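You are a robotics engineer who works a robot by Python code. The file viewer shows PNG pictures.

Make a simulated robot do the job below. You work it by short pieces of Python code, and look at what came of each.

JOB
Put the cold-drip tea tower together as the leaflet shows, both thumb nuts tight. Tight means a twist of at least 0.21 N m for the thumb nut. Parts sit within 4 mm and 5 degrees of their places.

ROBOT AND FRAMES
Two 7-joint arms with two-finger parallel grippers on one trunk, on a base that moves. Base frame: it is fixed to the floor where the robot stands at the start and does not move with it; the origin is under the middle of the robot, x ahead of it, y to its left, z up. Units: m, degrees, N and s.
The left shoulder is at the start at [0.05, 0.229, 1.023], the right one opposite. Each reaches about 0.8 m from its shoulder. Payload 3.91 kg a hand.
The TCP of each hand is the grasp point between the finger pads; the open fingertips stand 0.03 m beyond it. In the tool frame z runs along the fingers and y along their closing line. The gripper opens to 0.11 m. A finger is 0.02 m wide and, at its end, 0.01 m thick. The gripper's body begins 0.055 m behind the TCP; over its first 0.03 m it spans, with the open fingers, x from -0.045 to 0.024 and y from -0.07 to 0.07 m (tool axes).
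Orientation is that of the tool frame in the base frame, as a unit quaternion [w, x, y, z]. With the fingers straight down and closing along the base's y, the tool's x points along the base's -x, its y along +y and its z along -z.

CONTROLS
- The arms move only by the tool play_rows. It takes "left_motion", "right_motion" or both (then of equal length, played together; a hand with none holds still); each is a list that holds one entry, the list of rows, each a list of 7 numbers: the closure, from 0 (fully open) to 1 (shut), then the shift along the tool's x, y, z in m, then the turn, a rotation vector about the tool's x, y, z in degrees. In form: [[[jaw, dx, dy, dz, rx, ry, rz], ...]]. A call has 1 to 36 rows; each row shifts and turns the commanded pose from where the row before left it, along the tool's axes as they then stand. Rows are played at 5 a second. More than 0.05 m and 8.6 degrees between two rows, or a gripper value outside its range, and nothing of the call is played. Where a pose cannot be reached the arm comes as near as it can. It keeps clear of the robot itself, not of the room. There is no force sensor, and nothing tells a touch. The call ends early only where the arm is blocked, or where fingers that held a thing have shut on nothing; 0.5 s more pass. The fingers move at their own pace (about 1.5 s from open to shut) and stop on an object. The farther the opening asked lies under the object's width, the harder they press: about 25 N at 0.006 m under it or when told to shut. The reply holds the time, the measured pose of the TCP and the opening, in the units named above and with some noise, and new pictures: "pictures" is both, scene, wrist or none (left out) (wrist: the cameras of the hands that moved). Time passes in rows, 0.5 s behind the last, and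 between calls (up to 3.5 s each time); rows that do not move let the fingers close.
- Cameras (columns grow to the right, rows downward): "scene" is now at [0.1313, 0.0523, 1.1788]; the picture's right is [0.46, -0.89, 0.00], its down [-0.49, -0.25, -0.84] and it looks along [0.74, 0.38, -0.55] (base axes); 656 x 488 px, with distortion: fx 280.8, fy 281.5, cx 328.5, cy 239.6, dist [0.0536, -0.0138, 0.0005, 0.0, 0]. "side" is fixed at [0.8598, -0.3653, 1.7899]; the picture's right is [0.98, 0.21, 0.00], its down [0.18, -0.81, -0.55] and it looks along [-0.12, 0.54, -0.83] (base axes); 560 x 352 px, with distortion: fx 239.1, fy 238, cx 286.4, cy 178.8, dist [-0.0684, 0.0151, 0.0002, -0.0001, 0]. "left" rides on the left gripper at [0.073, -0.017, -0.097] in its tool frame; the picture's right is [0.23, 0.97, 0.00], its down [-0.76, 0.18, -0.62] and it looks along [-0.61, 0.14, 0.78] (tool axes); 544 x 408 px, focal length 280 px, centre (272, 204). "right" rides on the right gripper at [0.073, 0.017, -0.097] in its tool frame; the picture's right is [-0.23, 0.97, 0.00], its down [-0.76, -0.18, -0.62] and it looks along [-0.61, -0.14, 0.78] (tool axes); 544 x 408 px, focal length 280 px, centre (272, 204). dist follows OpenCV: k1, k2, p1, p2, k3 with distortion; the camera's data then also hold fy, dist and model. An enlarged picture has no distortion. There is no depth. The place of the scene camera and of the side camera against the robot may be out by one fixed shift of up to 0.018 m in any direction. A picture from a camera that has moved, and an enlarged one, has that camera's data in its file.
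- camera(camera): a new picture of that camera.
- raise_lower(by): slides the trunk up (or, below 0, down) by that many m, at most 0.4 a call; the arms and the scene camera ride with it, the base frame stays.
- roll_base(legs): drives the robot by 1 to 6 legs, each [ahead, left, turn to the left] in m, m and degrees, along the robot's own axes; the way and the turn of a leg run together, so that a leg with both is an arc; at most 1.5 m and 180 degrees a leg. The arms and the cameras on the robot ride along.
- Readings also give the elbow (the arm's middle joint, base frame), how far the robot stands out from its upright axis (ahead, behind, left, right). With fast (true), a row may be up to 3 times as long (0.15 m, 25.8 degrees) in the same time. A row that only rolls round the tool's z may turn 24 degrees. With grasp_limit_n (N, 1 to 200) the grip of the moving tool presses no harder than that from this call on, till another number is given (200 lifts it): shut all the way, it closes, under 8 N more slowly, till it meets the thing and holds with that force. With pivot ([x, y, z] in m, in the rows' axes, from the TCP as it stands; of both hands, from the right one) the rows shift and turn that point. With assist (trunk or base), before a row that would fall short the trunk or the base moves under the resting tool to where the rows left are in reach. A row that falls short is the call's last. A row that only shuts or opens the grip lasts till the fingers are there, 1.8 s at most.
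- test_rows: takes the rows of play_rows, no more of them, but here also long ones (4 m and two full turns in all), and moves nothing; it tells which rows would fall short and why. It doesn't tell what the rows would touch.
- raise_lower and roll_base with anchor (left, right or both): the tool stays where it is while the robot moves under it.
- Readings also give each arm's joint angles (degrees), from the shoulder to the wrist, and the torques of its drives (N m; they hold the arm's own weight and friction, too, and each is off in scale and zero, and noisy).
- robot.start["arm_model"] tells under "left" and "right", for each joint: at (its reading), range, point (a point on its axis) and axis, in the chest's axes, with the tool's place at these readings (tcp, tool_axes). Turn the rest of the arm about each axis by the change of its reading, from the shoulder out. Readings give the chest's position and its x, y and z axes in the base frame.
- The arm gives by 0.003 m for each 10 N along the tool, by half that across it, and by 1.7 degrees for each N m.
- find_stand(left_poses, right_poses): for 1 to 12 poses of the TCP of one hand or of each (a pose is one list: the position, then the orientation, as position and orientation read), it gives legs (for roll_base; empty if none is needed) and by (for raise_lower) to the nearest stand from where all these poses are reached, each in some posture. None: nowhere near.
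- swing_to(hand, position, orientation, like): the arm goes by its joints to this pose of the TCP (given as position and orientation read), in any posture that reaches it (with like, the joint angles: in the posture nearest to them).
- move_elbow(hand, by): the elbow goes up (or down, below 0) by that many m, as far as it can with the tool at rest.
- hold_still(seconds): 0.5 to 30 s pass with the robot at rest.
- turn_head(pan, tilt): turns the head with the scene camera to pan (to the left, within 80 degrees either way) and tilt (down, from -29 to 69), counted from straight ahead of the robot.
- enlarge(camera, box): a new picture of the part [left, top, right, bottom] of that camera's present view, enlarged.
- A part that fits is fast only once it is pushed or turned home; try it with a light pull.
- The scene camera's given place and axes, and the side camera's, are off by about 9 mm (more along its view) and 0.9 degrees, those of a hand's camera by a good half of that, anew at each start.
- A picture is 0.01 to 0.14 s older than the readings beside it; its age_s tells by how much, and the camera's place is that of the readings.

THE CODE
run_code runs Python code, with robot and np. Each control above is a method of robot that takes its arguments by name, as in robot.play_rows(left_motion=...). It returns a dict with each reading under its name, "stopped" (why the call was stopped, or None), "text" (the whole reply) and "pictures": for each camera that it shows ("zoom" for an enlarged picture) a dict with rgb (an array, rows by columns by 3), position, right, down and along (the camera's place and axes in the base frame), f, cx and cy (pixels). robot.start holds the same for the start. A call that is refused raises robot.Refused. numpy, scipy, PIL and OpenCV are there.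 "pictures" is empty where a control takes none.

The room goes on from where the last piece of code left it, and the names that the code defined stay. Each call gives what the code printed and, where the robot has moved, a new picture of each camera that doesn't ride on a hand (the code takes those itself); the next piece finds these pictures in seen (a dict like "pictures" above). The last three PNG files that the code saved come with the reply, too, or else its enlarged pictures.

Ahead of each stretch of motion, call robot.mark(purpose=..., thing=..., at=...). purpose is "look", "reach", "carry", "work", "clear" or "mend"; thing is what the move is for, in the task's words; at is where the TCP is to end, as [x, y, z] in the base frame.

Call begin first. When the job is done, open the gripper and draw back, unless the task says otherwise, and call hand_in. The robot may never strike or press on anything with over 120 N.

Request:
begin()

```text
The code runs in /workdir/runs/start0.
time: 0.0
left_position: [0.519, 0.1815, 1.02]
left_orientation: [0.001, 0.0, 1.0, 0.0]
left_finger_gap: 0.11
left_joint angles: [100.6, 30.3, -71.6, 75.6, 93.4, -115.2, 47.5]
left_joint torques: [16.76, 0.22, 3.83, -1.3, -0.04, 0.07, 0.12]
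left_elbow: [0.3225, 0.3714, 1.082]
right_position: [0.3755, -0.1808, 1.042]
right_orientation: [-0.001, 0.0, 1.0, 0.0]
right_finger_gap: 0.11
right_joint angles: [106.6, 43.7, -69.8, 108.3, -66.7, 115.2, -107.9]
right_joint torques: [8.89, -0.71, 4.64, -1.92, -0.01, 0.06, 0.03]
right_elbow: [0.2744, -0.4283, 1.096]
trunk travel left (down, up): [-0.243, 0.26]
robot x, y, heading: [-0.0012, 0.0009, -0.1]
stands out: [0.567, 0.295, 0.441, 0.497]
chest position: [-0.0008, 0.0003, 1.0226]
chest axes: [[1.0, 0.0, 0.0], [0.0, 1.0, 0.0], [0.0, 0.0, 1.0]]
head pan, tilt: [27.1, 33.3]
at 0 s; pictures: scene, side
```

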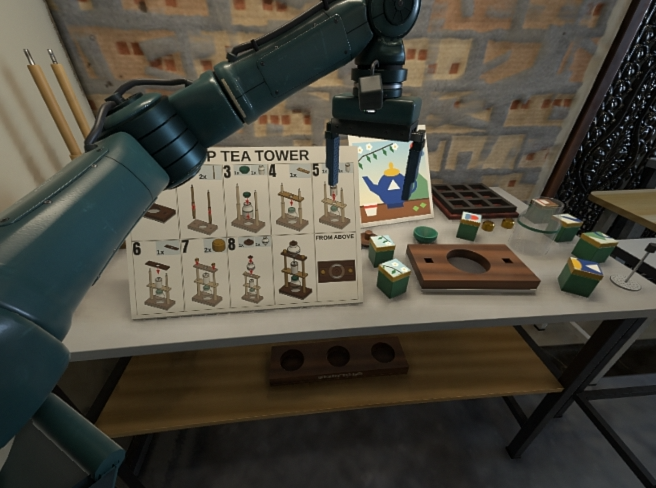

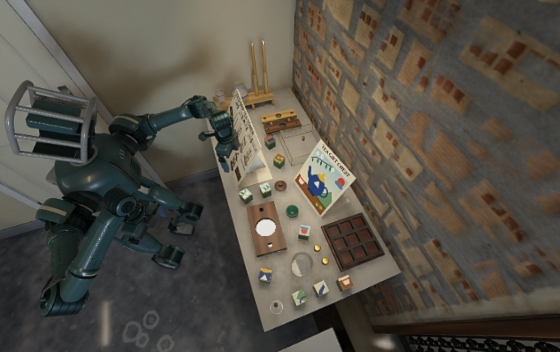

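```python
from PIL import Image
import cv2, json
def save(p,name,scale=1):
    im=Image.fromarray(p['rgb'] if isinstance(p,dict) else p)
    if scale!=1: im=im.resize((int(im.width*scale),int(im.height*scale)),Image.LANCZOS)
    im.save(name)
print({k:v for k,v in robot.start.items() if k not in('pictures',)})
for k,p in robot.start['pictures'].items(): print(k,{a:b for a,b in p.items() if a!='rgb'})
r=robot.enlarge(camera='scene',box=[120,135,370,325]); p=r['pictures']['zoom']; print(p['rgb'].shape,{a:b for a,b in p.items() if a!='rgb'}); save(p,'a.png')
r=robot.enlarge(camera='side',box=[190,30,370,200]); save(r['pictures']['zoom'],'b.png')
r=robot.enlarge(camera='side',box=[220,160,410,335]); save(r['pictures']['zoom'],'c.png')
```

```text
{'stopped': None, 'text': 'time: 0.0\nleft_position: [0.519, 0.1815, 1.02]\nleft_orientation: [0.001, 0.0, 1.0, 0.0]\nleft_finger_gap: 0.11\nleft_joint angles: [100.6, 30.3, -71.6, 75.6, 93.4, -115.2, 47.5]\nleft_joint torques: [16.76, 0.22, 3.83, -1.3, -0.04, 0.07, 0.12]\nleft_elbow: [0.3225, 0.3714, 1.082]\nright_position: [0.3755, -0.1808, 1.042]\nright_orientation: [-0.001, 0.0, 1.0, 0.0]\nright_finger_gap: 0.11\nright_joint angles: [106.6, 43.7, -69.8, 108.3, -66.7, 115.2, -107.9]\nright_joint torques: [8.89, -0.71, 4.64, -1.92, -0.01, 0.06, 0.03]\nright_elbow: [0.2744, -0.4283, 1.096]\ntrunk travel left (down, up): [-0.243, 0.26]\nrobot x, y, heading: [-0.0012, 0.0009, -0.1]\nstands out: [0.567, 0.295, 0.441, 0.497]\nchest position: [-0.0008, 0.0003, 1.0226]\nchest axes: [[1.0, 0.0, 0.0], [0.0, 1.0, 0.0], [0.0, 0.0, 1.0]]\nhead pan, tilt: [27.1, 33.3]', 'time': 0.0, 'left_position': [0.519, 0.1815, 1.02], 'left_orientation': [0.001, 0.0, 1.0, 0.0], 'left_finger_gap': 0.11, 'left_joint angles': [100.6, 30.3, -71.6, 75.6, 93.4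, -115.2, 47.5], 'left_joint torques': [16.76, 0.22, 3.83, -1.3, -0.04, 0.07, 0.12], 'left_elbow': [0.3225, 0.3714, 1.082], 'right_position': [0.3755, -0.1808, 1.042], 'right_orientation': [-0.001, 0.0, 1.0, 0.0], 'right_finger_gap': 0.11, 'right_joint angles': [106.6, 43.7, -69.8, 108.3, -66.7, 115.2, -107.9], 'right_joint torques': [8.89, -0.71, 4.64, -1.92, -0.01, 0.06, 0.03], 'right_elbow': [0.2744, -0.4283, 1.096], 'trunk travel left (down, up)': [-0.243, 0.26], 'robot x, y, heading': [-0.0012, 0.0009, -0.1], 'stands out': [0.567, 0.295, 0.441, 0.497], 'chest position': [-0.0008, 0.0003, 1.0226], 'chest axes': [[1.0, 0.0, 0.0], [0.0, 1.0, 0.0], [0.0, 0.0, 1.0]], 'head pan, tilt': [27.1, 33.3], 'arm_model': {'left': {'at': [100.59, 30.33, -71.61, 75.57, 93.45, -115.17, 47.51], 'range': [[-66.0, 170.0], [-23.0, 147.0], [-147.0, 147.0], [2.0, 144.0], [-164.0, 164.0], [-115.0, 115.0], [-172.0, 172.0]], 'point': [[0.05, 0.1646, 0.0], [0.05, 0.229, 0.0], [0.1289, 0.276, 0.0148], [0.3213, 0.3692, 0.0571], [0.3943, 0.319, 0.099], [0.5191, 0.1828, 0.1858], [0.5191, 0.1828, 0.1308]], 'axis': [[0.0, -1.0, 0.0], [-0.1838, 0.0, 0.983], [-0.8484, -0.505, -0.1586], [0.331, -0.2724, -0.9035], [-0.6115, 0.6673, -0.4252], [-0.7373, -0.6756, 0.0], [0.0001, 0.0, 1.0]], 'slides': [False, False, False, False, False, False, False], 'tcp': [0.5191, 0.1828, -0.0042], 'tool_axes': [[-1.0, -0.0001, 0.0001], [-0.0001, 1.0, 0.0], [-0.0001, 0.0, -1.0]]}, 'right': {'at': [106.6, 43.66, -69.81, 108.25, -66.71, 115.16, -107.94], 'range': [[-66.0, 170.0], [-23.0, 147.0], [-147.0, 147.0], [2.0, 144.0], [-164.0, 164.0], [-115.0, 115.0], [-172.0, 172.0]], 'point': [[0.05, -0.1646, 0.0], [0.05, -0.229, 0.0], [0.1145, -0.2932, 0.0192], [0.2754, -0.4294, 0.0744], [0.3186, -0.3556, 0.1224], [0.3755, -0.1799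, 0.2091], [0.3755, -0.18, 0.1541]], 'axis': [[0.0, -1.0, 0.0], [0.2857, 0.0, -0.9583], [0.6933, -0.6903, 0.2067], [-0.4964, -0.2497, 0.8314], [0.2789, 0.8611, 0.4251], [-0.9514, 0.3081, 0.0], [-0.0001, -0.0001, -1.0]], 'slides': [False, False, False, False, False, False, False], 'tcp': [0.3755, -0.18, 0.0191], 'tool_axes': [[-1.0, 0.0, 0.0001], [0.0, 1.0, -0.0001], [-0.0001, -0.0001, -1.0]]}}}
scene {'position': array([0.1313, 0.0523, 1.1788]), 'right': array([ 0.4559, -0.89  ,  0.    ]), 'down': array([-0.4884, -0.2502, -0.836 ]), 'along': array([ 0.7441,  0.3811, -0.5487]), 'f': 280.8, 'cx': 328.5, 'cy': 239.6, 'fy': 281.5, 'dist': array([ 0.0536, -0.0138,  0.0005,  0.    ,  0.    ]), 'model': 'radial', 'age_s': 0.093}
right {'position': array([ 0.302 , -0.1631,  1.1378]), 'right': array([0.2266, 0.974 , 0.0011]), 'down': array([ 0.7615, -0.1778,  0.6233]), 'along': array([ 0.6072, -0.1404, -0.782 ]), 'f': 279.7, 'cx': 272.0, 'cy': 204.0, 'age_s': 0.092}
left {'position': array([0.4466, 0.1659, 1.1158]), 'right': array([-2.279e-01,  9.737e-01, -4.000e-04]), 'down': array([0.7616, 0.1786, 0.6229]), 'along': array([ 0.6066,  0.1417, -0.7822]), 'f': 279.7, 'cx': 272.0, 'cy': 204.0, 'age_s': 0.108}
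side {'position': array([ 0.8598, -0.3653,  1.7899]), 'right': array([0.9767, 0.2147, 0.    ]), 'down': array([ 0.1791, -0.8147, -0.5516]), 'along': array([-0.1184,  0.5387, -0.8341]), 'f': 239.1, 'cx': 286.4, 'cy': 178.8, 'fy': 238.0, 'dist': array([-0.0684,  0.0151,  0.0002, -0.0001,  0.    ]), 'model': 'radial', 'age_s': 0.09}
(489, 656, 3) {'position': array([0.1313, 0.0523, 1.1788]), 'right': array([ 0.4559, -0.89  ,  0.    ]), 'down': array([-0.4884, -0.2502, -0.836 ]), 'along': array([ 0.7441,  0.3811, -0.5487]), 'f': 729.2, 'cx': 538.4, 'cy': 268.8, 'age_s': 0.093}
at 0 s; pictures: a.png, b.png, c.png
```

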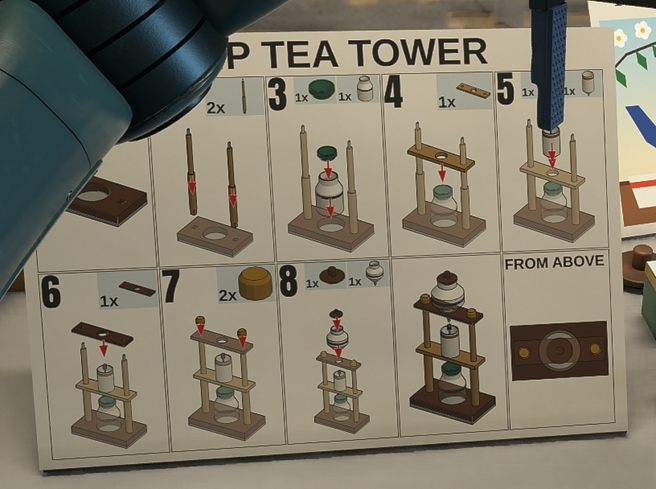

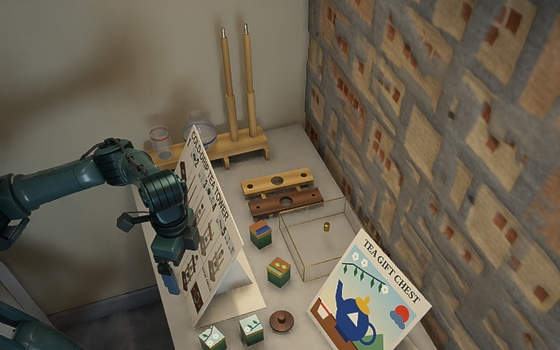

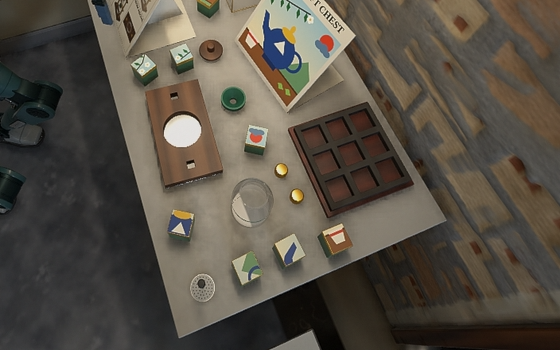

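```python
def zoom(cam,box):
    return robot.enlarge(camera=cam,box=list(box))['pictures']['zoom']
def tile(ims,name,cols=2):
    ims=[i['rgb'] if isinstance(i,dict) else i for i in ims]
    h=max(i.shape[0] for i in ims); w=max(i.shape[1] for i in ims)
    rows=(len(ims)+cols-1)//cols
    out=np.zeros((rows*h,cols*w,3),np.uint8)
    for k,i in enumerate(ims):
        out[(k//cols)*h:(k//cols)*h+i.shape[0],(k%cols)*w:(k%cols)*w+i.shape[1]]=i
    Image.fromarray(out).save(name)
tile([zoom('scene',b) for b in ([175,158,275,240],[262,158,362,240],[128,235,230,315],[225,230,330,310])],'a.png')
tile([robot.camera(camera='left')['pictures']['left'],robot.camera(camera='right')['pictures']['right']],'b.png')
tile([zoom('scene',b) for b in ([270,230,365,305],[350,200,500,310],[450,170,600,280],[540,190,656,310])],'c.png')
```

```text
at 0 s; pictures: a.png, b.png, c.png
```

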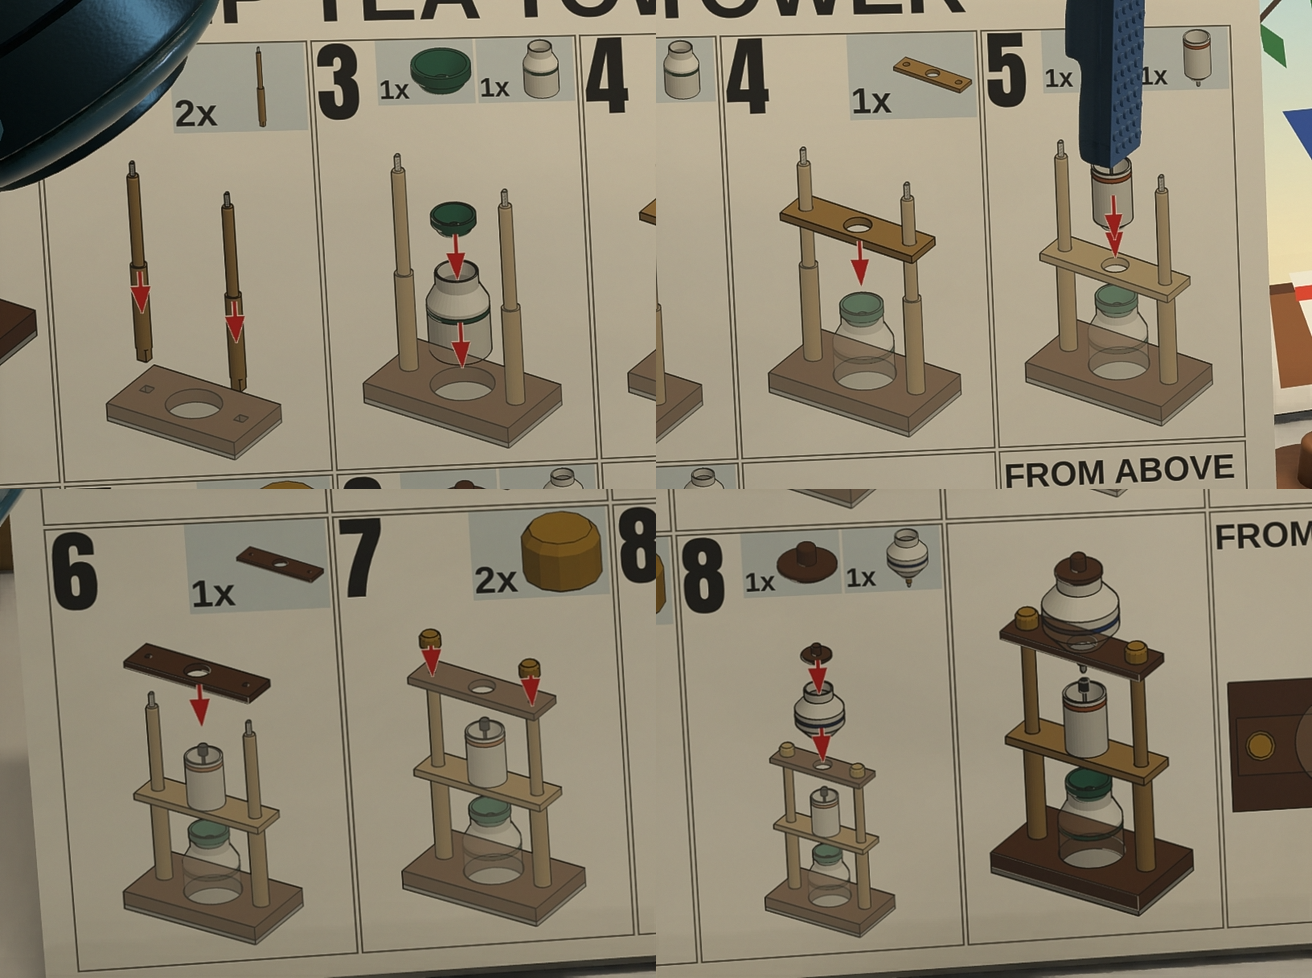

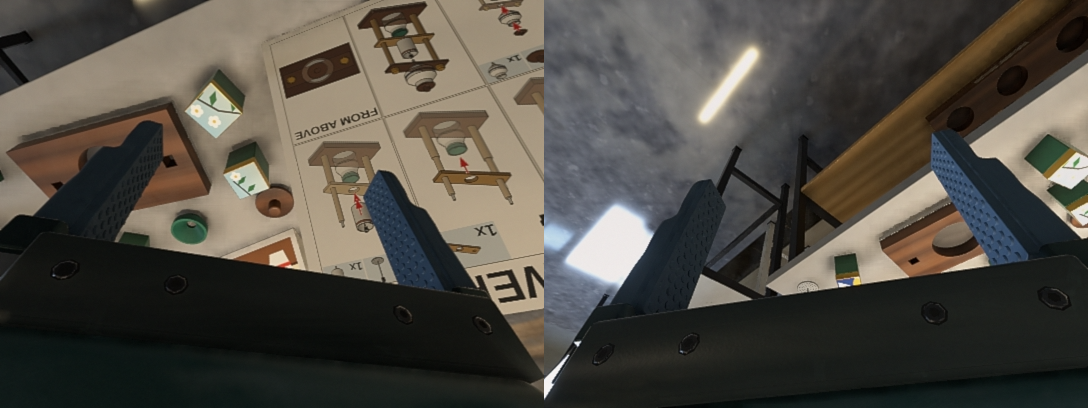

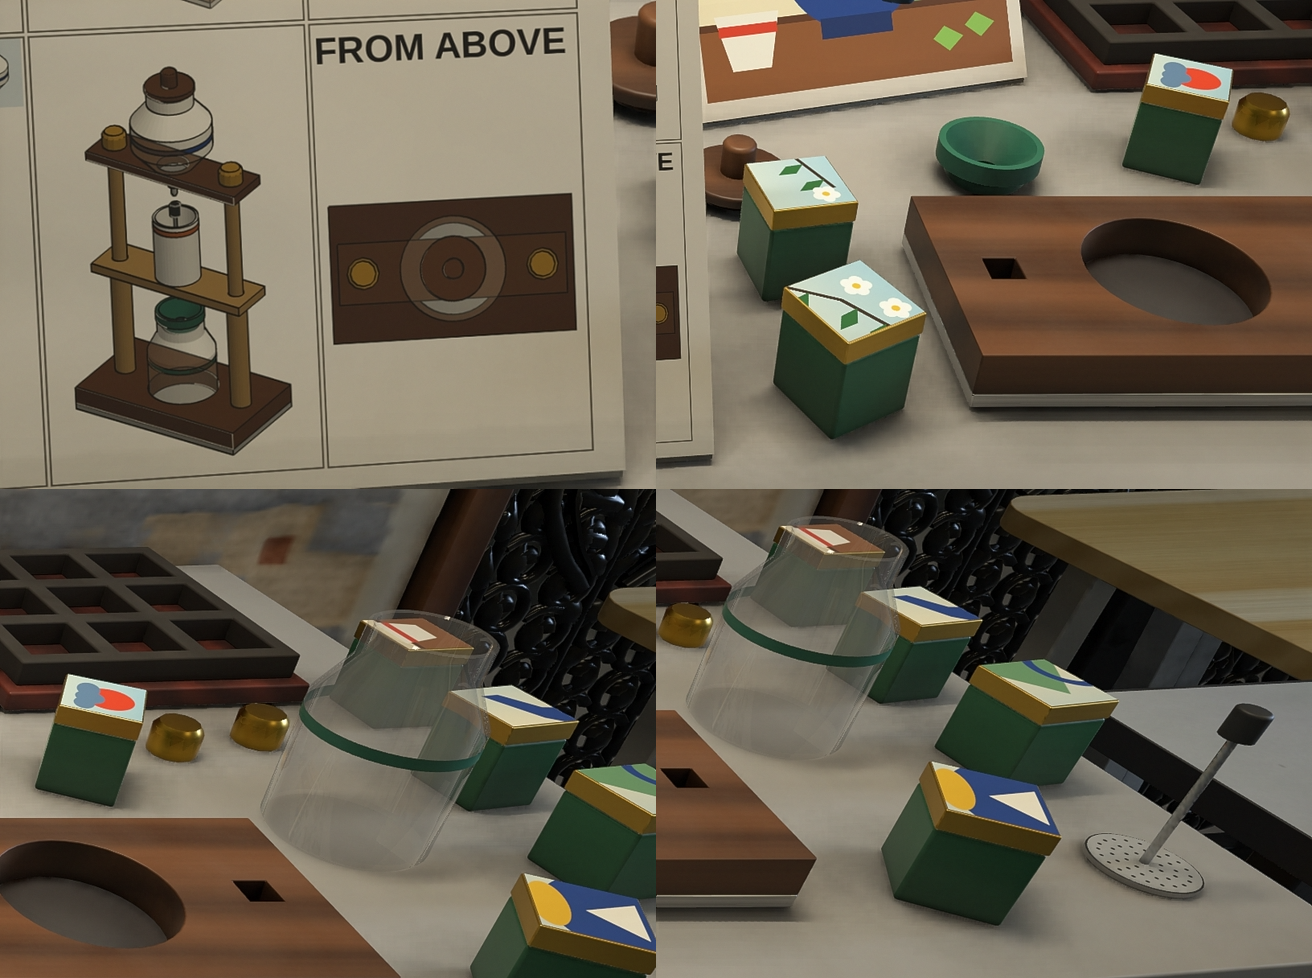

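```python
tile([zoom('side',b) for b in ([200,65,290,122],[225,30,315,87],[245,100,335,157],[235,165,325,222])],'a.png')
tile([zoom('side',b) for b in ([225,200,315,257],[265,230,355,287],[245,265,335,322],[190,90,280,147])],'b.png')
tile([zoom('left',b)['rgb'][::-1,::-1] for b in ([295,200,415,290],[290,130,410,220],[160,170,300,275],[0,90,220,255])],'c.png')
```

```text
at 0 s; pictures: a.png, b.png, c.png
```

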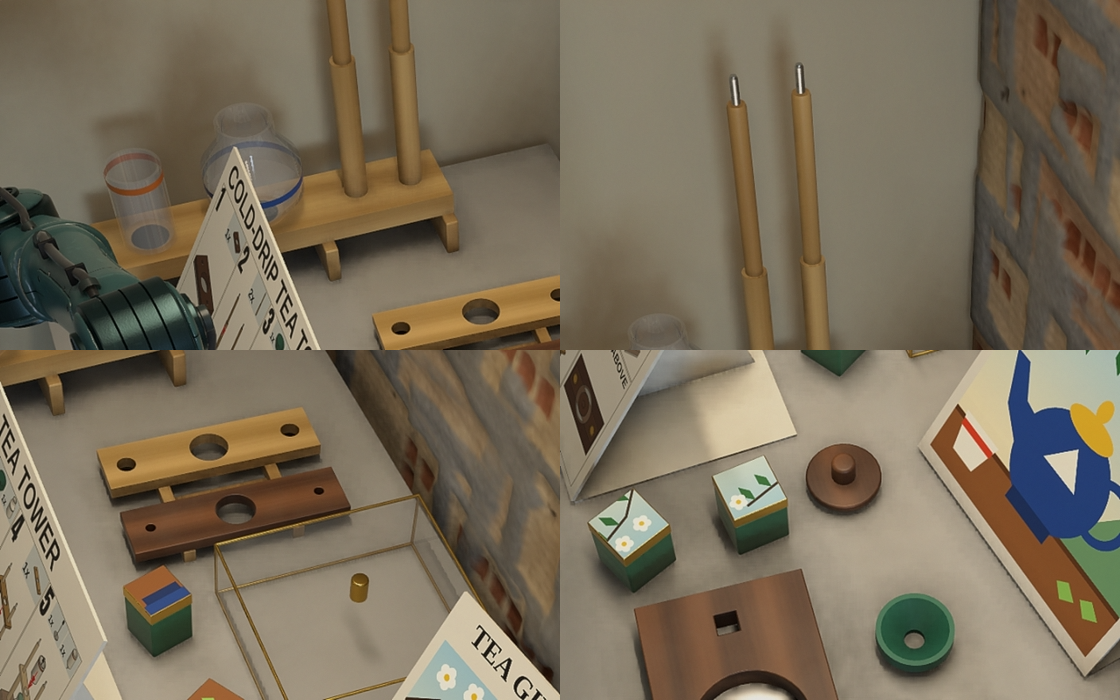

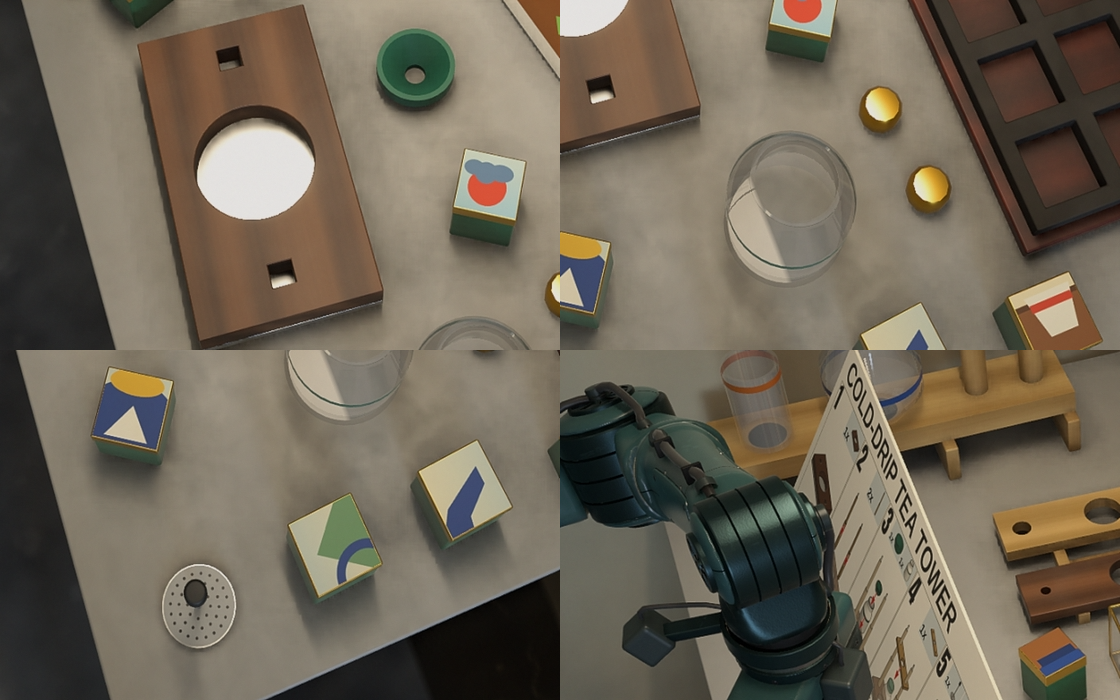

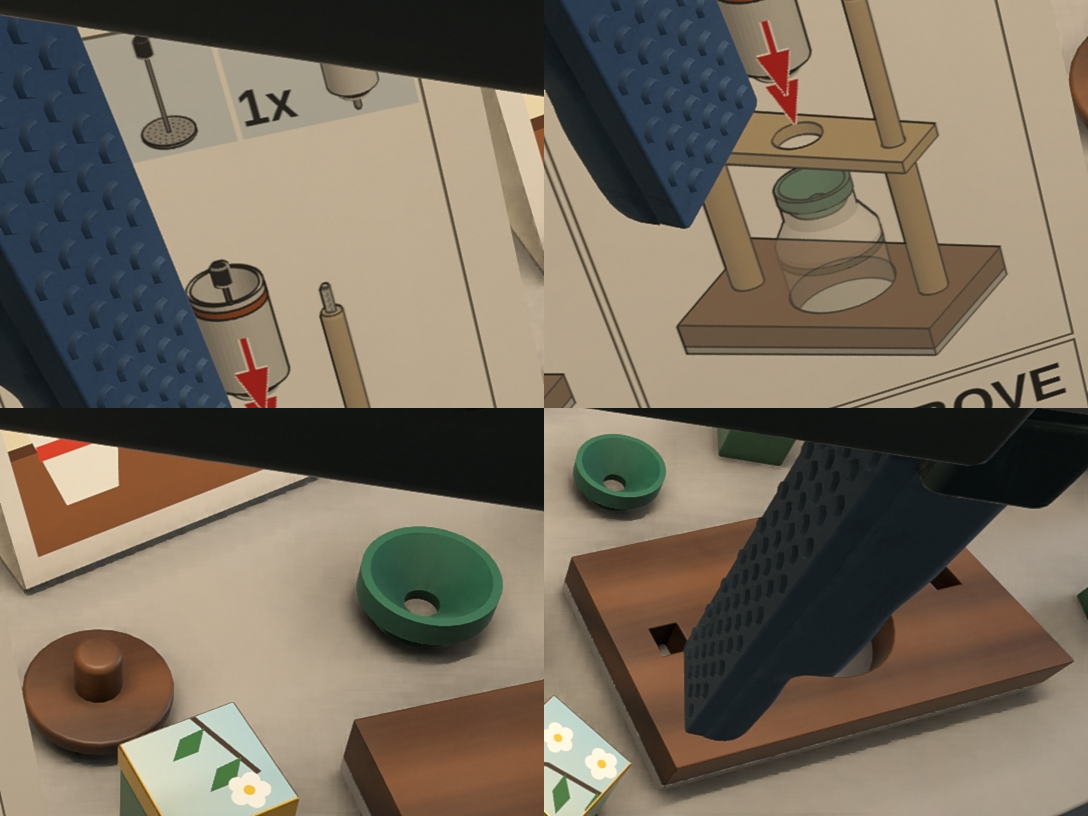

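```python
from scipy.spatial.transform import Rotation as Rot, Slerp
from scipy.optimize import least_squares
np.set_printoptions(precision=4,suppress=True,linewidth=160)
def camR(p): return np.array([p['right'],p['down'],p['along']],float).T
def camK(p): return np.array([[p['f'],0,p['cx']],[0,p.get('fy',p['f']),p['cy']],[0,0,1.]])
def ray(p,u,v):
    d=p.get('dist')
    if d is not None:
        x,y=cv2.undistortPoints(np.array([[[u,v]]],float),camK(p),np.array(d,float))[0,0]
    else: x=(u-p['cx'])/p['f']; y=(v-p['cy'])/p.get('fy',p['f'])
    w=camR(p)@np.array([x,y,1.]); return np.array(p['position'],float),w/np.linalg.norm(w)
def proj(p,X):
    X=np.atleast_2d(np.array(X,float)); c=(X-p['position'])@camR(p)
    d=p.get('dist')
    uv=cv2.projectPoints(c,np.zeros(3),np.zeros(3),camK(p),np.array(d,float) if d is not None else np.zeros(5))[0][:,0]
    return uv if len(uv)>1 else uv[0]
def onz(p,u,v,z):
    o,d=ray(p,u,v); return o+d*(z-o[2])/d[2]
def tri(*obs):
    A=np.zeros((3,3));b=np.zeros(3);rs=[ray(*o) for o in obs]
    for o,d in rs:
        M=np.eye(3)-np.outer(d,d);A+=M;b+=M@o
    X=np.linalg.solve(A,b)
    return X,np.array([np.linalg.norm(np.cross(X-o,d)) for o,d in rs])
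def grid(p,scale=2,step=50):
    im=cv2.resize(p['rgb'],None,fx=scale,fy=scale,interpolation=cv2.INTER_CUBIC)
    return im
Z={}
Z['sb']=zoom('scene',[395,215,555,325]); Z['db']=zoom('side',[220,197,320,260]); Z['lb']=zoom('left',[0,80,240,260]); Z['rb']=zoom('right',[320,180,450,280])
save(Z['sb'],'a.png',2); save(Z['db'],'b.png',2); tile([Z['lb'],Z['rb']],'c.png')
for k in Z: print(k,Z[k]['rgb'].shape,{a:b for a,b in Z[k].items() if a!='rgb'})
```

```text
sb (489, 656, 3) {'position': array([0.1313, 0.0523, 1.1788]), 'right': array([ 0.4559, -0.89  ,  0.    ]), 'down': array([-0.4884, -0.2502, -0.836 ]), 'along': array([ 0.7441,  0.3811, -0.5487]), 'f': 1193.5, 'cx': -280.7, 'cy': 116.7, 'age_s': 0.093}
db (350, 560, 3) {'position': array([ 0.8598, -0.3653,  1.7899]), 'right': array([0.9767, 0.2147, 0.    ]), 'down': array([ 0.1791, -0.8147, -0.5516]), 'along': array([-0.1184,  0.5387, -0.8341]), 'f': 1300.2, 'cx': 370.6, 'cy': -99.7, 'age_s': 0.09}
lb (408, 544, 3) {'position': array([0.4466, 0.1659, 1.1158]), 'right': array([-0.2279,  0.9737, -0.0004]), 'down': array([0.7616, 0.1786, 0.6229]), 'along': array([ 0.6066,  0.1417, -0.7822]), 'f': 634.0, 'cx': 616.5, 'cy': 281.1, 'age_s': 0.108}
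rb (408, 544, 3) {'position': array([ 0.302 , -0.1631,  1.1378]), 'right': array([0.2266, 0.974 , 0.0011]), 'down': array([ 0.7615, -0.1778,  0.6233]), 'along': array([ 0.6072, -0.1404, -0.782 ]), 'f': 1141.2, 'cx': -189.0, 'cy': 97.9, 'age_s': 0.092}
at 0 s; pictures: a.png, b.png, c.png
```

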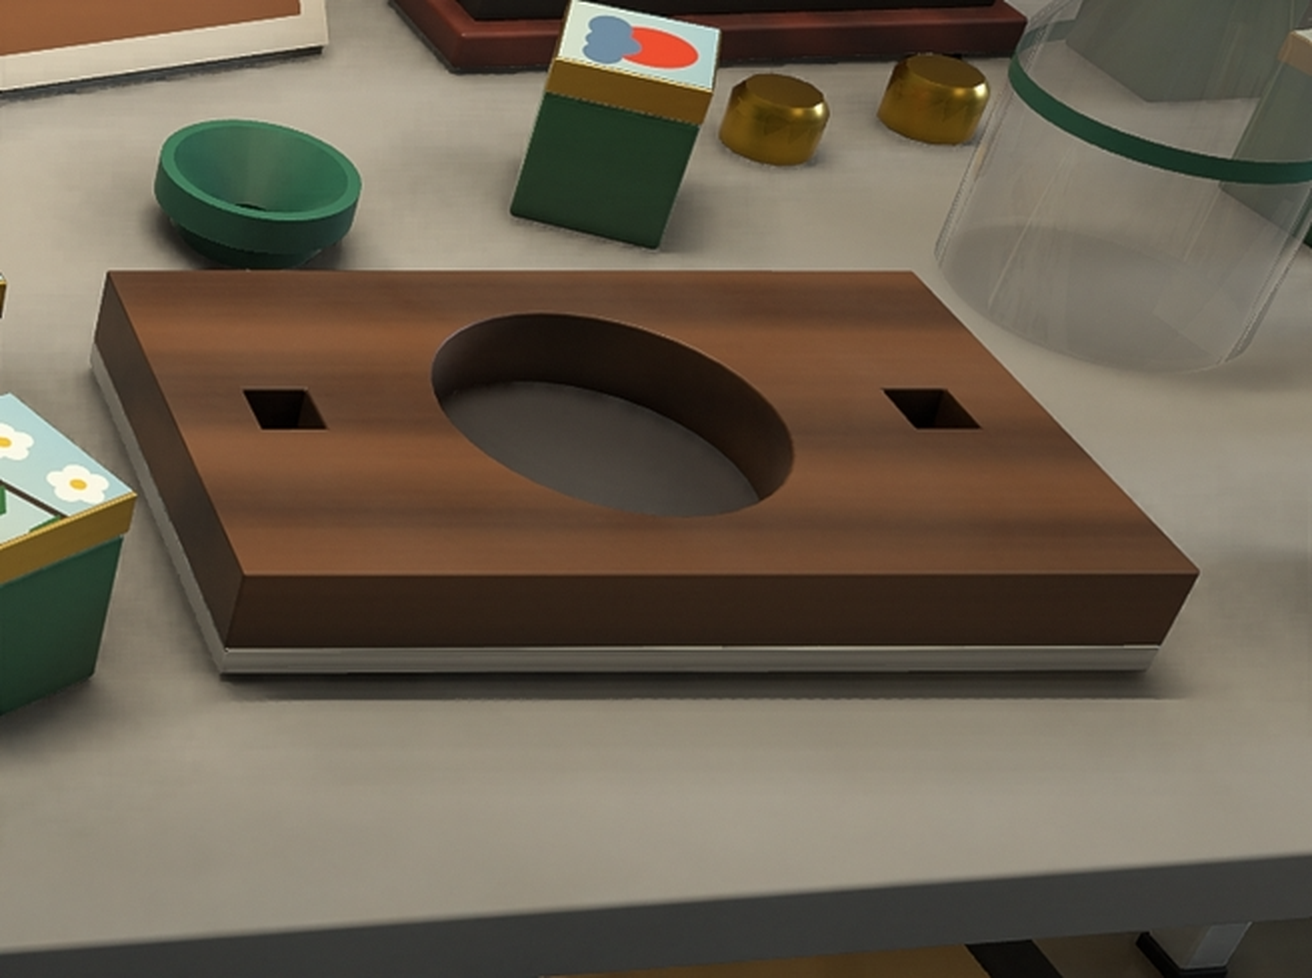

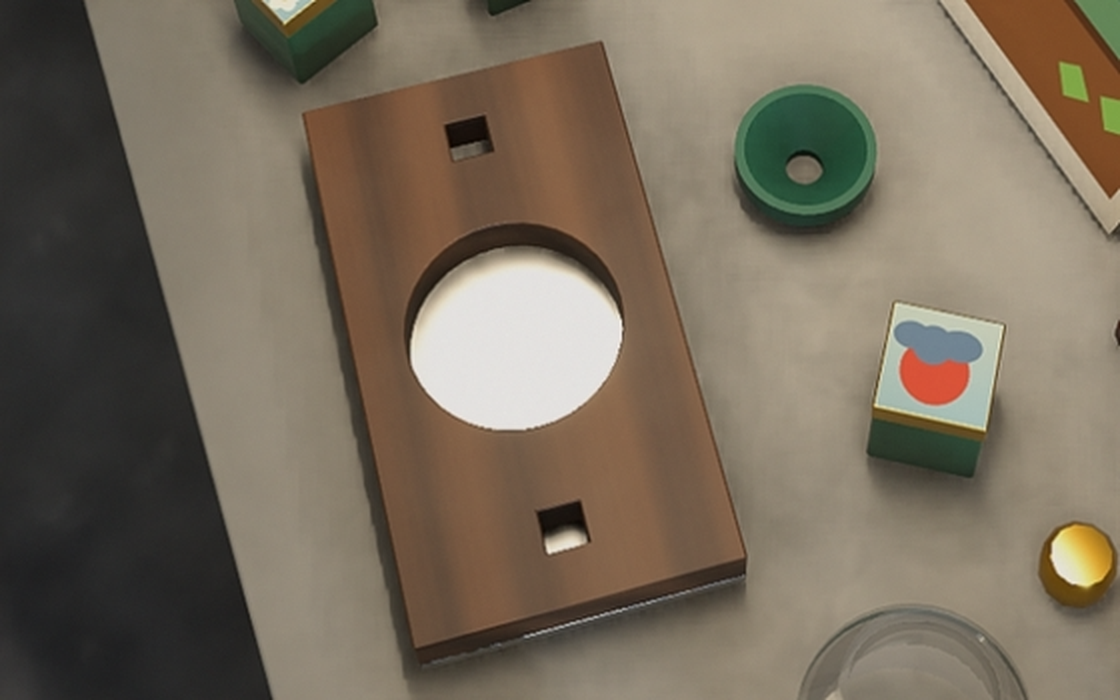

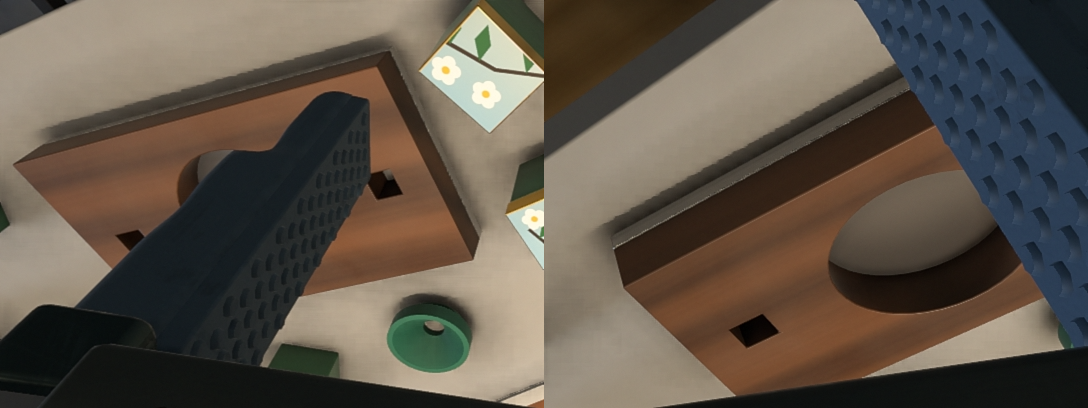

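```python
def h(u,v,s=2): return ((u+.5)/s-.5,(v+.5)/s-.5)
obs={'FL':[(Z['sb'],*h(107,271)),(Z['db'],*h(602,41)),(Z['lb'],473,260)],
'FR':[(Z['sb'],*h(915,271)),(Z['db'],*h(746,556))],
'NL':[(Z['sb'],*h(245,574)),(Z['db'],*h(303,113)),(Z['lb'],377,66)],
'NR':[(Z['sb'],*h(1198,573)),(Z['db'],*h(416,649)),(Z['lb'],14,164),(Z['rb'],80,287)],
'HL':[(Z['sb'],*h(284.5,409.5)),(Z['db'],*h(469,138)),(Z['lb'],384,185)],
'HR':[(Z['sb'],*h(931,409)),(Z['db'],*h(563.5,527)),(Z['rb'],754-544,330.5)]}
for k,o in obs.items(): print(k,*tri(*o))
S0=robot.start['pictures']['side']; C0=robot.start['pictures']['scene']
for n,uv in dict(tNR=(264,331),tFR=(401,271),tFL=(287,88),edge=(222,178)).items(): print(n,onz(S0,*uv,0.78))
for uv in [(70,352),(655,310)]: print(onz(C0,*uv,0.78))
save(S0,'a.png',3); save(C0,'b.png',2)
```

```text
FL [0.6885 0.1342 0.8135] [0.0027 0.0012 0.0029]
FR [ 0.7969 -0.064   0.8103] [0.0033 0.0033]
NL [0.5779 0.0763 0.8159] [0.0023 0.0037 0.003 ]
NR [ 0.687  -0.1252  0.8051] [0.008  0.0044 0.0061 0.0087]
HL [0.6469 0.0801 0.8136] [0.0028 0.0025 0.0026]
HR [ 0.7279 -0.0719  0.8091] [0.0081 0.0025 0.0086]
tNR [ 0.7799 -0.3799  0.78  ]
tFR [ 1.2748 -0.0578  0.78  ]
tFL [0.5593 1.0211 0.78  ]
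edge [0.3946 0.2212 0.78  ]
[0.2011 0.5447 0.78  ]
[ 0.736  -0.3036  0.78  ]
at 0 s; pictures: a.png, b.png
```

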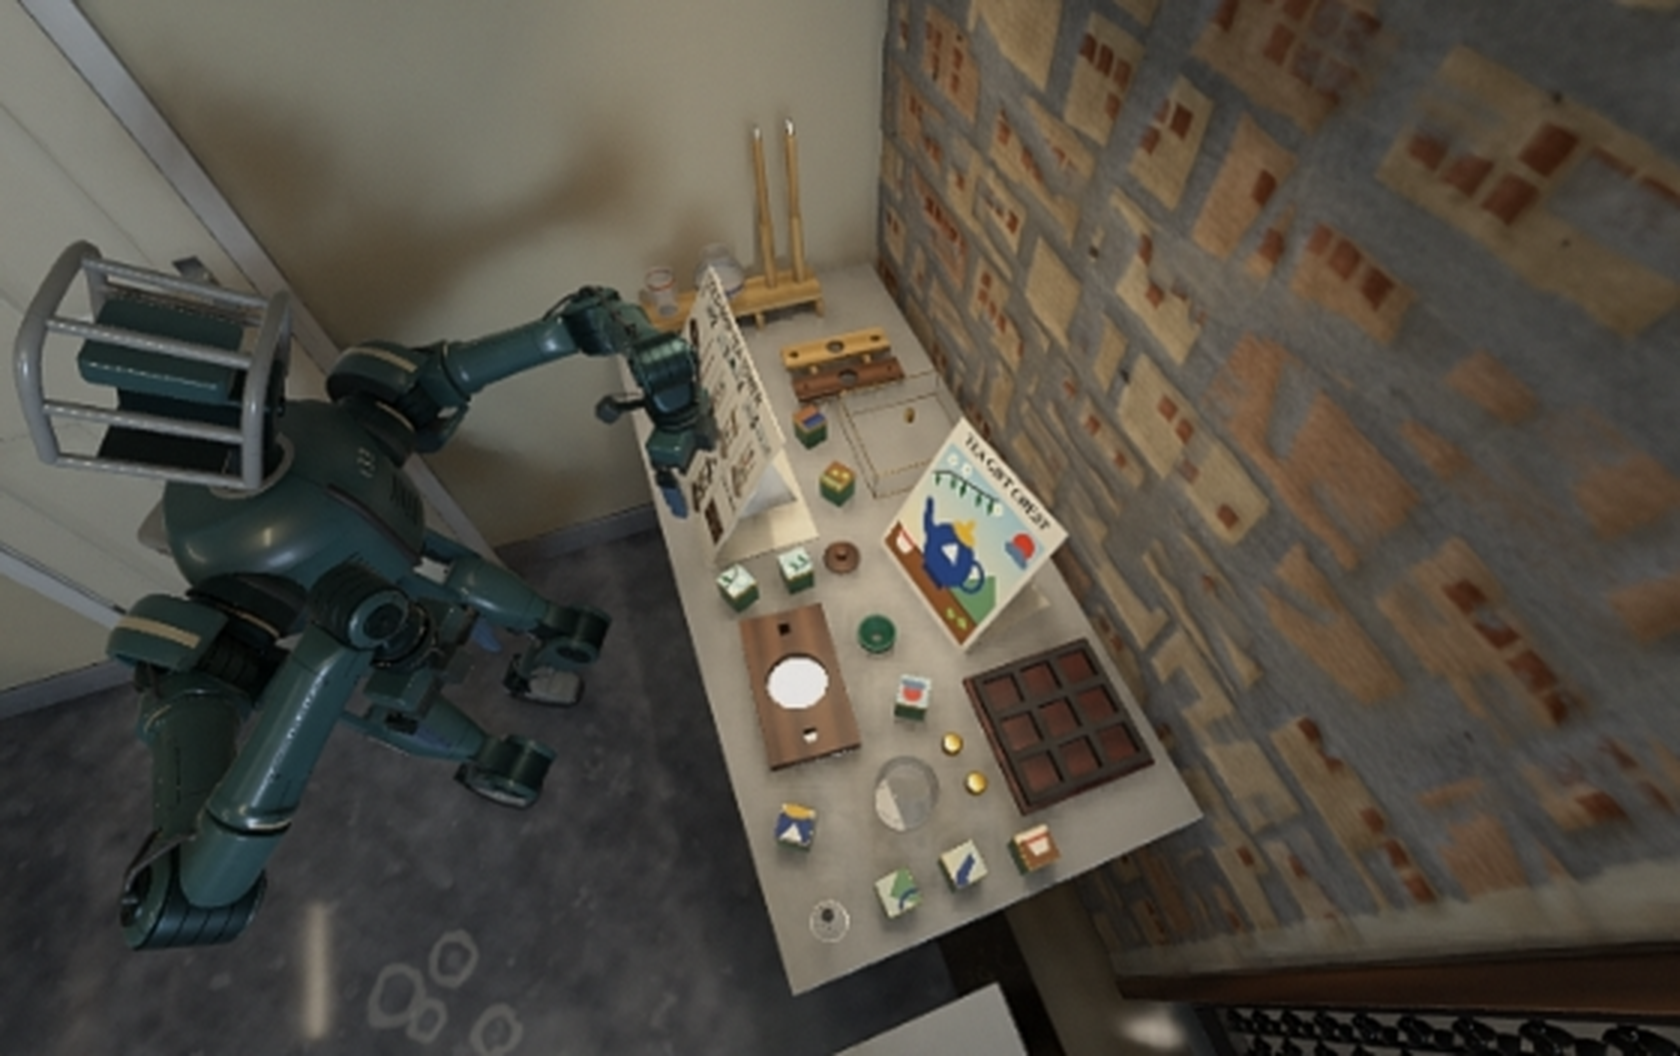

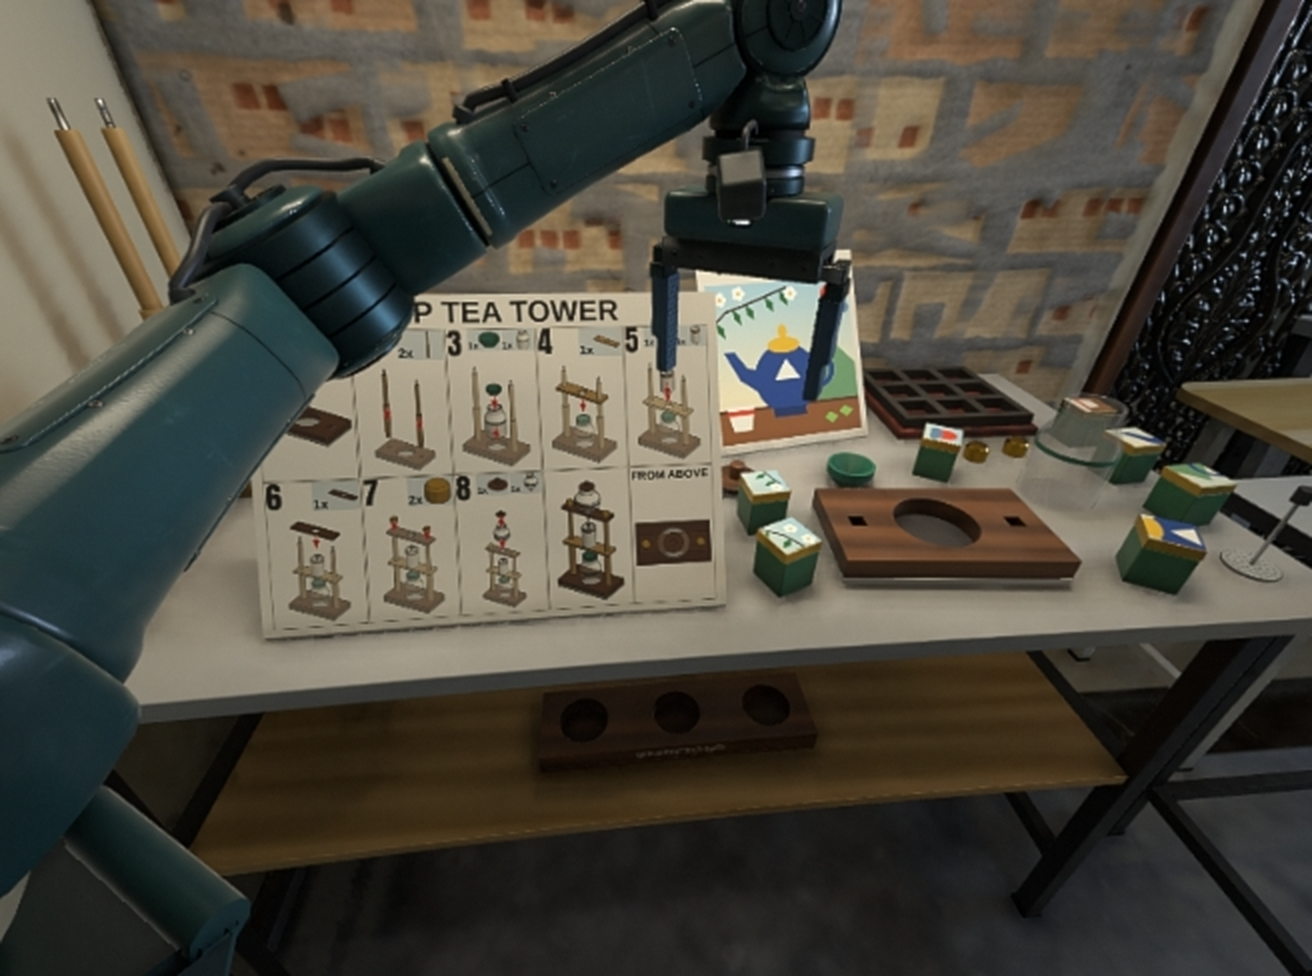

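```python
TH=np.radians(32); U=np.array([np.cos(TH),np.sin(TH),0]); V=np.array([-np.sin(TH),np.cos(TH),0]); ZZ=np.array([0,0,1.])
def uvz(X): X=np.array(X); return np.array([X@U,X@V,X[2]])
def xyz(u,v,z): return u*U+v*V+z*ZZ
for n,(a,b) in dict(tip1=((52,98),(756,125)),tip2=((100,99),(790,118)),leafTR=((714,292),(782,450)),leafBR=((726,604),(716,560)),lid=((737,464),(841,552)),funnel=((851,462),(877,631)),nut1=((977,445),(953,741)),nut2=((1018,441),(976,781)),plknob=((1304,489),(829,913)),plbase=((1252,564),(829,920)),cardTR=((850,251),(1068,535)),carafe=((1094,407),(909,785))).items():
    X,e=tri((C0,*h(*a)),(S0,*h(*b,3))); print(n,X,uvz(X),e)
for n,(a,z) in dict(wallfloor1=((500,575),0),wallfloor2=((650,535),0),wallfloor0=((0,718),0),wheelFL=((590,700),0.0),wheelFL2=((610,630),0.2),wheelFR=((555,760),0.2),wheelFR2=((540,800),0.0),rackFRfoot=((822,315),0.785),shelfL=((792,352),0.81),shelfR=((882,338),0.81),topL=((804,385),0.81),topR=((893,368),0.81),leafTL=((712,268),1.04),cyl=((662,308),0.84),globe=((719,255),0.93),corner=((880,262),0.785),table2=((995,985),0.7),glassbox=((838,398),0.85),glassbox2=((945,372),0.85)).items():
    X=onz(S0,*h(*a,3),z); print(n,X,uvz(X))
import inspect
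print([m for m in dir(robot) if not m.startswith('_')])
r=robot.test_rows(left_motion=[[[0,0,0,-0.03,0,0,0]]]); print(r)
```

```text
tip1 [0.4285 0.7998 1.1827] [0.7872 0.4512 1.1827] [0.0095 0.0095]
tip2 [0.4785 0.834  1.1826] [0.8477 0.4537 1.1826] [0.01 0.01]
leafTR [0.6167 0.2413 1.0385] [ 0.6509 -0.1221  1.0385] [0.0028 0.0028]
leafBR [0.4981 0.1743 0.7953] [ 0.5148 -0.1161  0.7953] [0.0078 0.0078]
lid [0.6975 0.2314 0.8161] [ 0.7141 -0.1733  0.8161] [0.0017 0.0017]
funnel [0.7819 0.1105 0.8065] [ 0.7217 -0.3206  0.8065] [0.0018 0.0018]
nut1 [ 0.9209 -0.0289  0.7956] [ 0.7657 -0.5125  0.7956] [0.0029 0.0029]
nut2 [ 0.9604 -0.0772  0.7941] [ 0.7735 -0.5744  0.7941] [0.0031 0.0031]
plknob [ 0.809  -0.2844  0.8702] [ 0.5354 -0.67    0.8702] [0.006 0.006]
plbase [ 0.8056 -0.2855  0.7809] [ 0.5319 -0.669   0.7809] [0.0055 0.0055]
cardTR [1.0152 0.1998 1.0076] [ 0.9668 -0.3686  1.0076] [0.0022 0.0022]
carafe [ 0.8719 -0.123   0.8909] [ 0.6742 -0.5663  0.8909] [0.0073 0.0073]
wallfloor1 [-0.3996  0.4336 -0.    ] [-0.1091  0.5795 -0.    ]
wallfloor2 [-0.0153  0.6632  0.    ] [0.3385 0.5705 0.    ]
wallfloor0 [-1.5639 -0.2944 -0.    ] [-1.4823  0.5791 -0.    ]
wheelFL [0.0224 0.1353 0.    ] [0.0907 0.1029 0.    ]
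wheelFL2 [0.09   0.2601 0.2   ] [0.2142 0.1729 0.2   ]
wheelFR [ 0.0961 -0.0707  0.2   ] [ 0.044  -0.1109  0.2   ]
wheelFR2 [ 0.006  -0.1342  0.    ] [-0.066 -0.117  0.   ]
rackFRfoot [0.5148 0.8245 0.785 ] [0.8735 0.4264 0.785 ]
shelfL [0.4927 0.6725 0.81  ] [0.7742 0.3092 0.81  ]
shelfR [0.6595 0.7515 0.81  ] [0.9575 0.2878 0.81  ]
topL [0.5401 0.5878 0.81  ] [0.7695 0.2123 0.81  ]
topR [0.6977 0.6703 0.81  ] [0.9469 0.1987 0.81  ]
leafTL [0.3892 0.6033 1.04  ] [0.6498 0.3054 1.04  ]
cyl [0.2071 0.7137 0.84  ] [0.5538 0.4955 0.84  ]
globe [0.3197 0.7884 0.93  ] [0.6889 0.4992 0.93  ]
corner [0.5986 1.0342 0.785 ] [1.0556 0.5598 0.785 ]
table2 [ 1.0301 -0.3149  0.7   ] [ 0.7067 -0.8129  0.7   ]
glassbox [0.6219 0.5299 0.85  ] [0.8082 0.1198 0.85  ]
glassbox2 [0.8011 0.6387 0.85  ] [1.0178 0.1171 0.85  ]
['Refused', 'start']
{'stopped': None, 'text': 'every row is in reach', 'every row is in reach': '', 'pictures': {}}
at 0 s; pictures: scene, side
```

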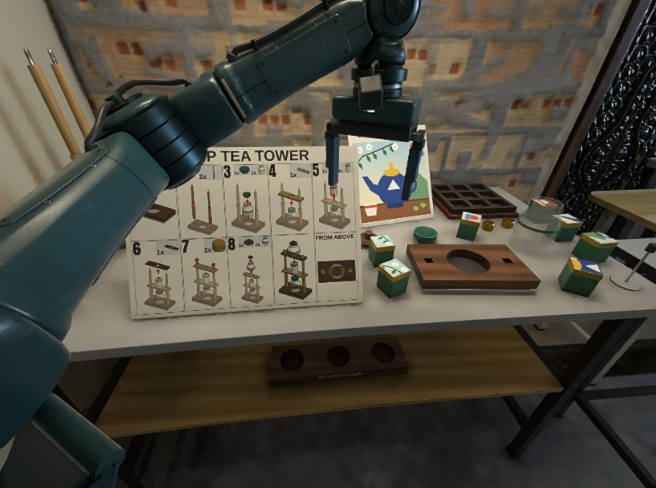

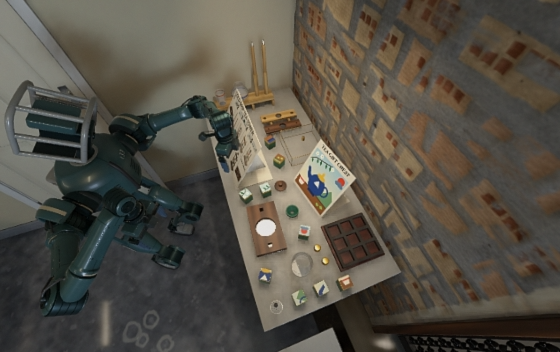

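```python
Z['rob']=zoom('side',[60,160,240,285]); save(Z['rob'],'a.png',2)
Z['lg']=zoom('side',[170,90,280,180]); save(Z['lg'],'b.png',2)
Z['lg2']=zoom('scene',[290,10,470,215]); save(Z['lg2'],'c.png',2)
```

```text
at 0 s; pictures: a.png, b.png, c.png
```

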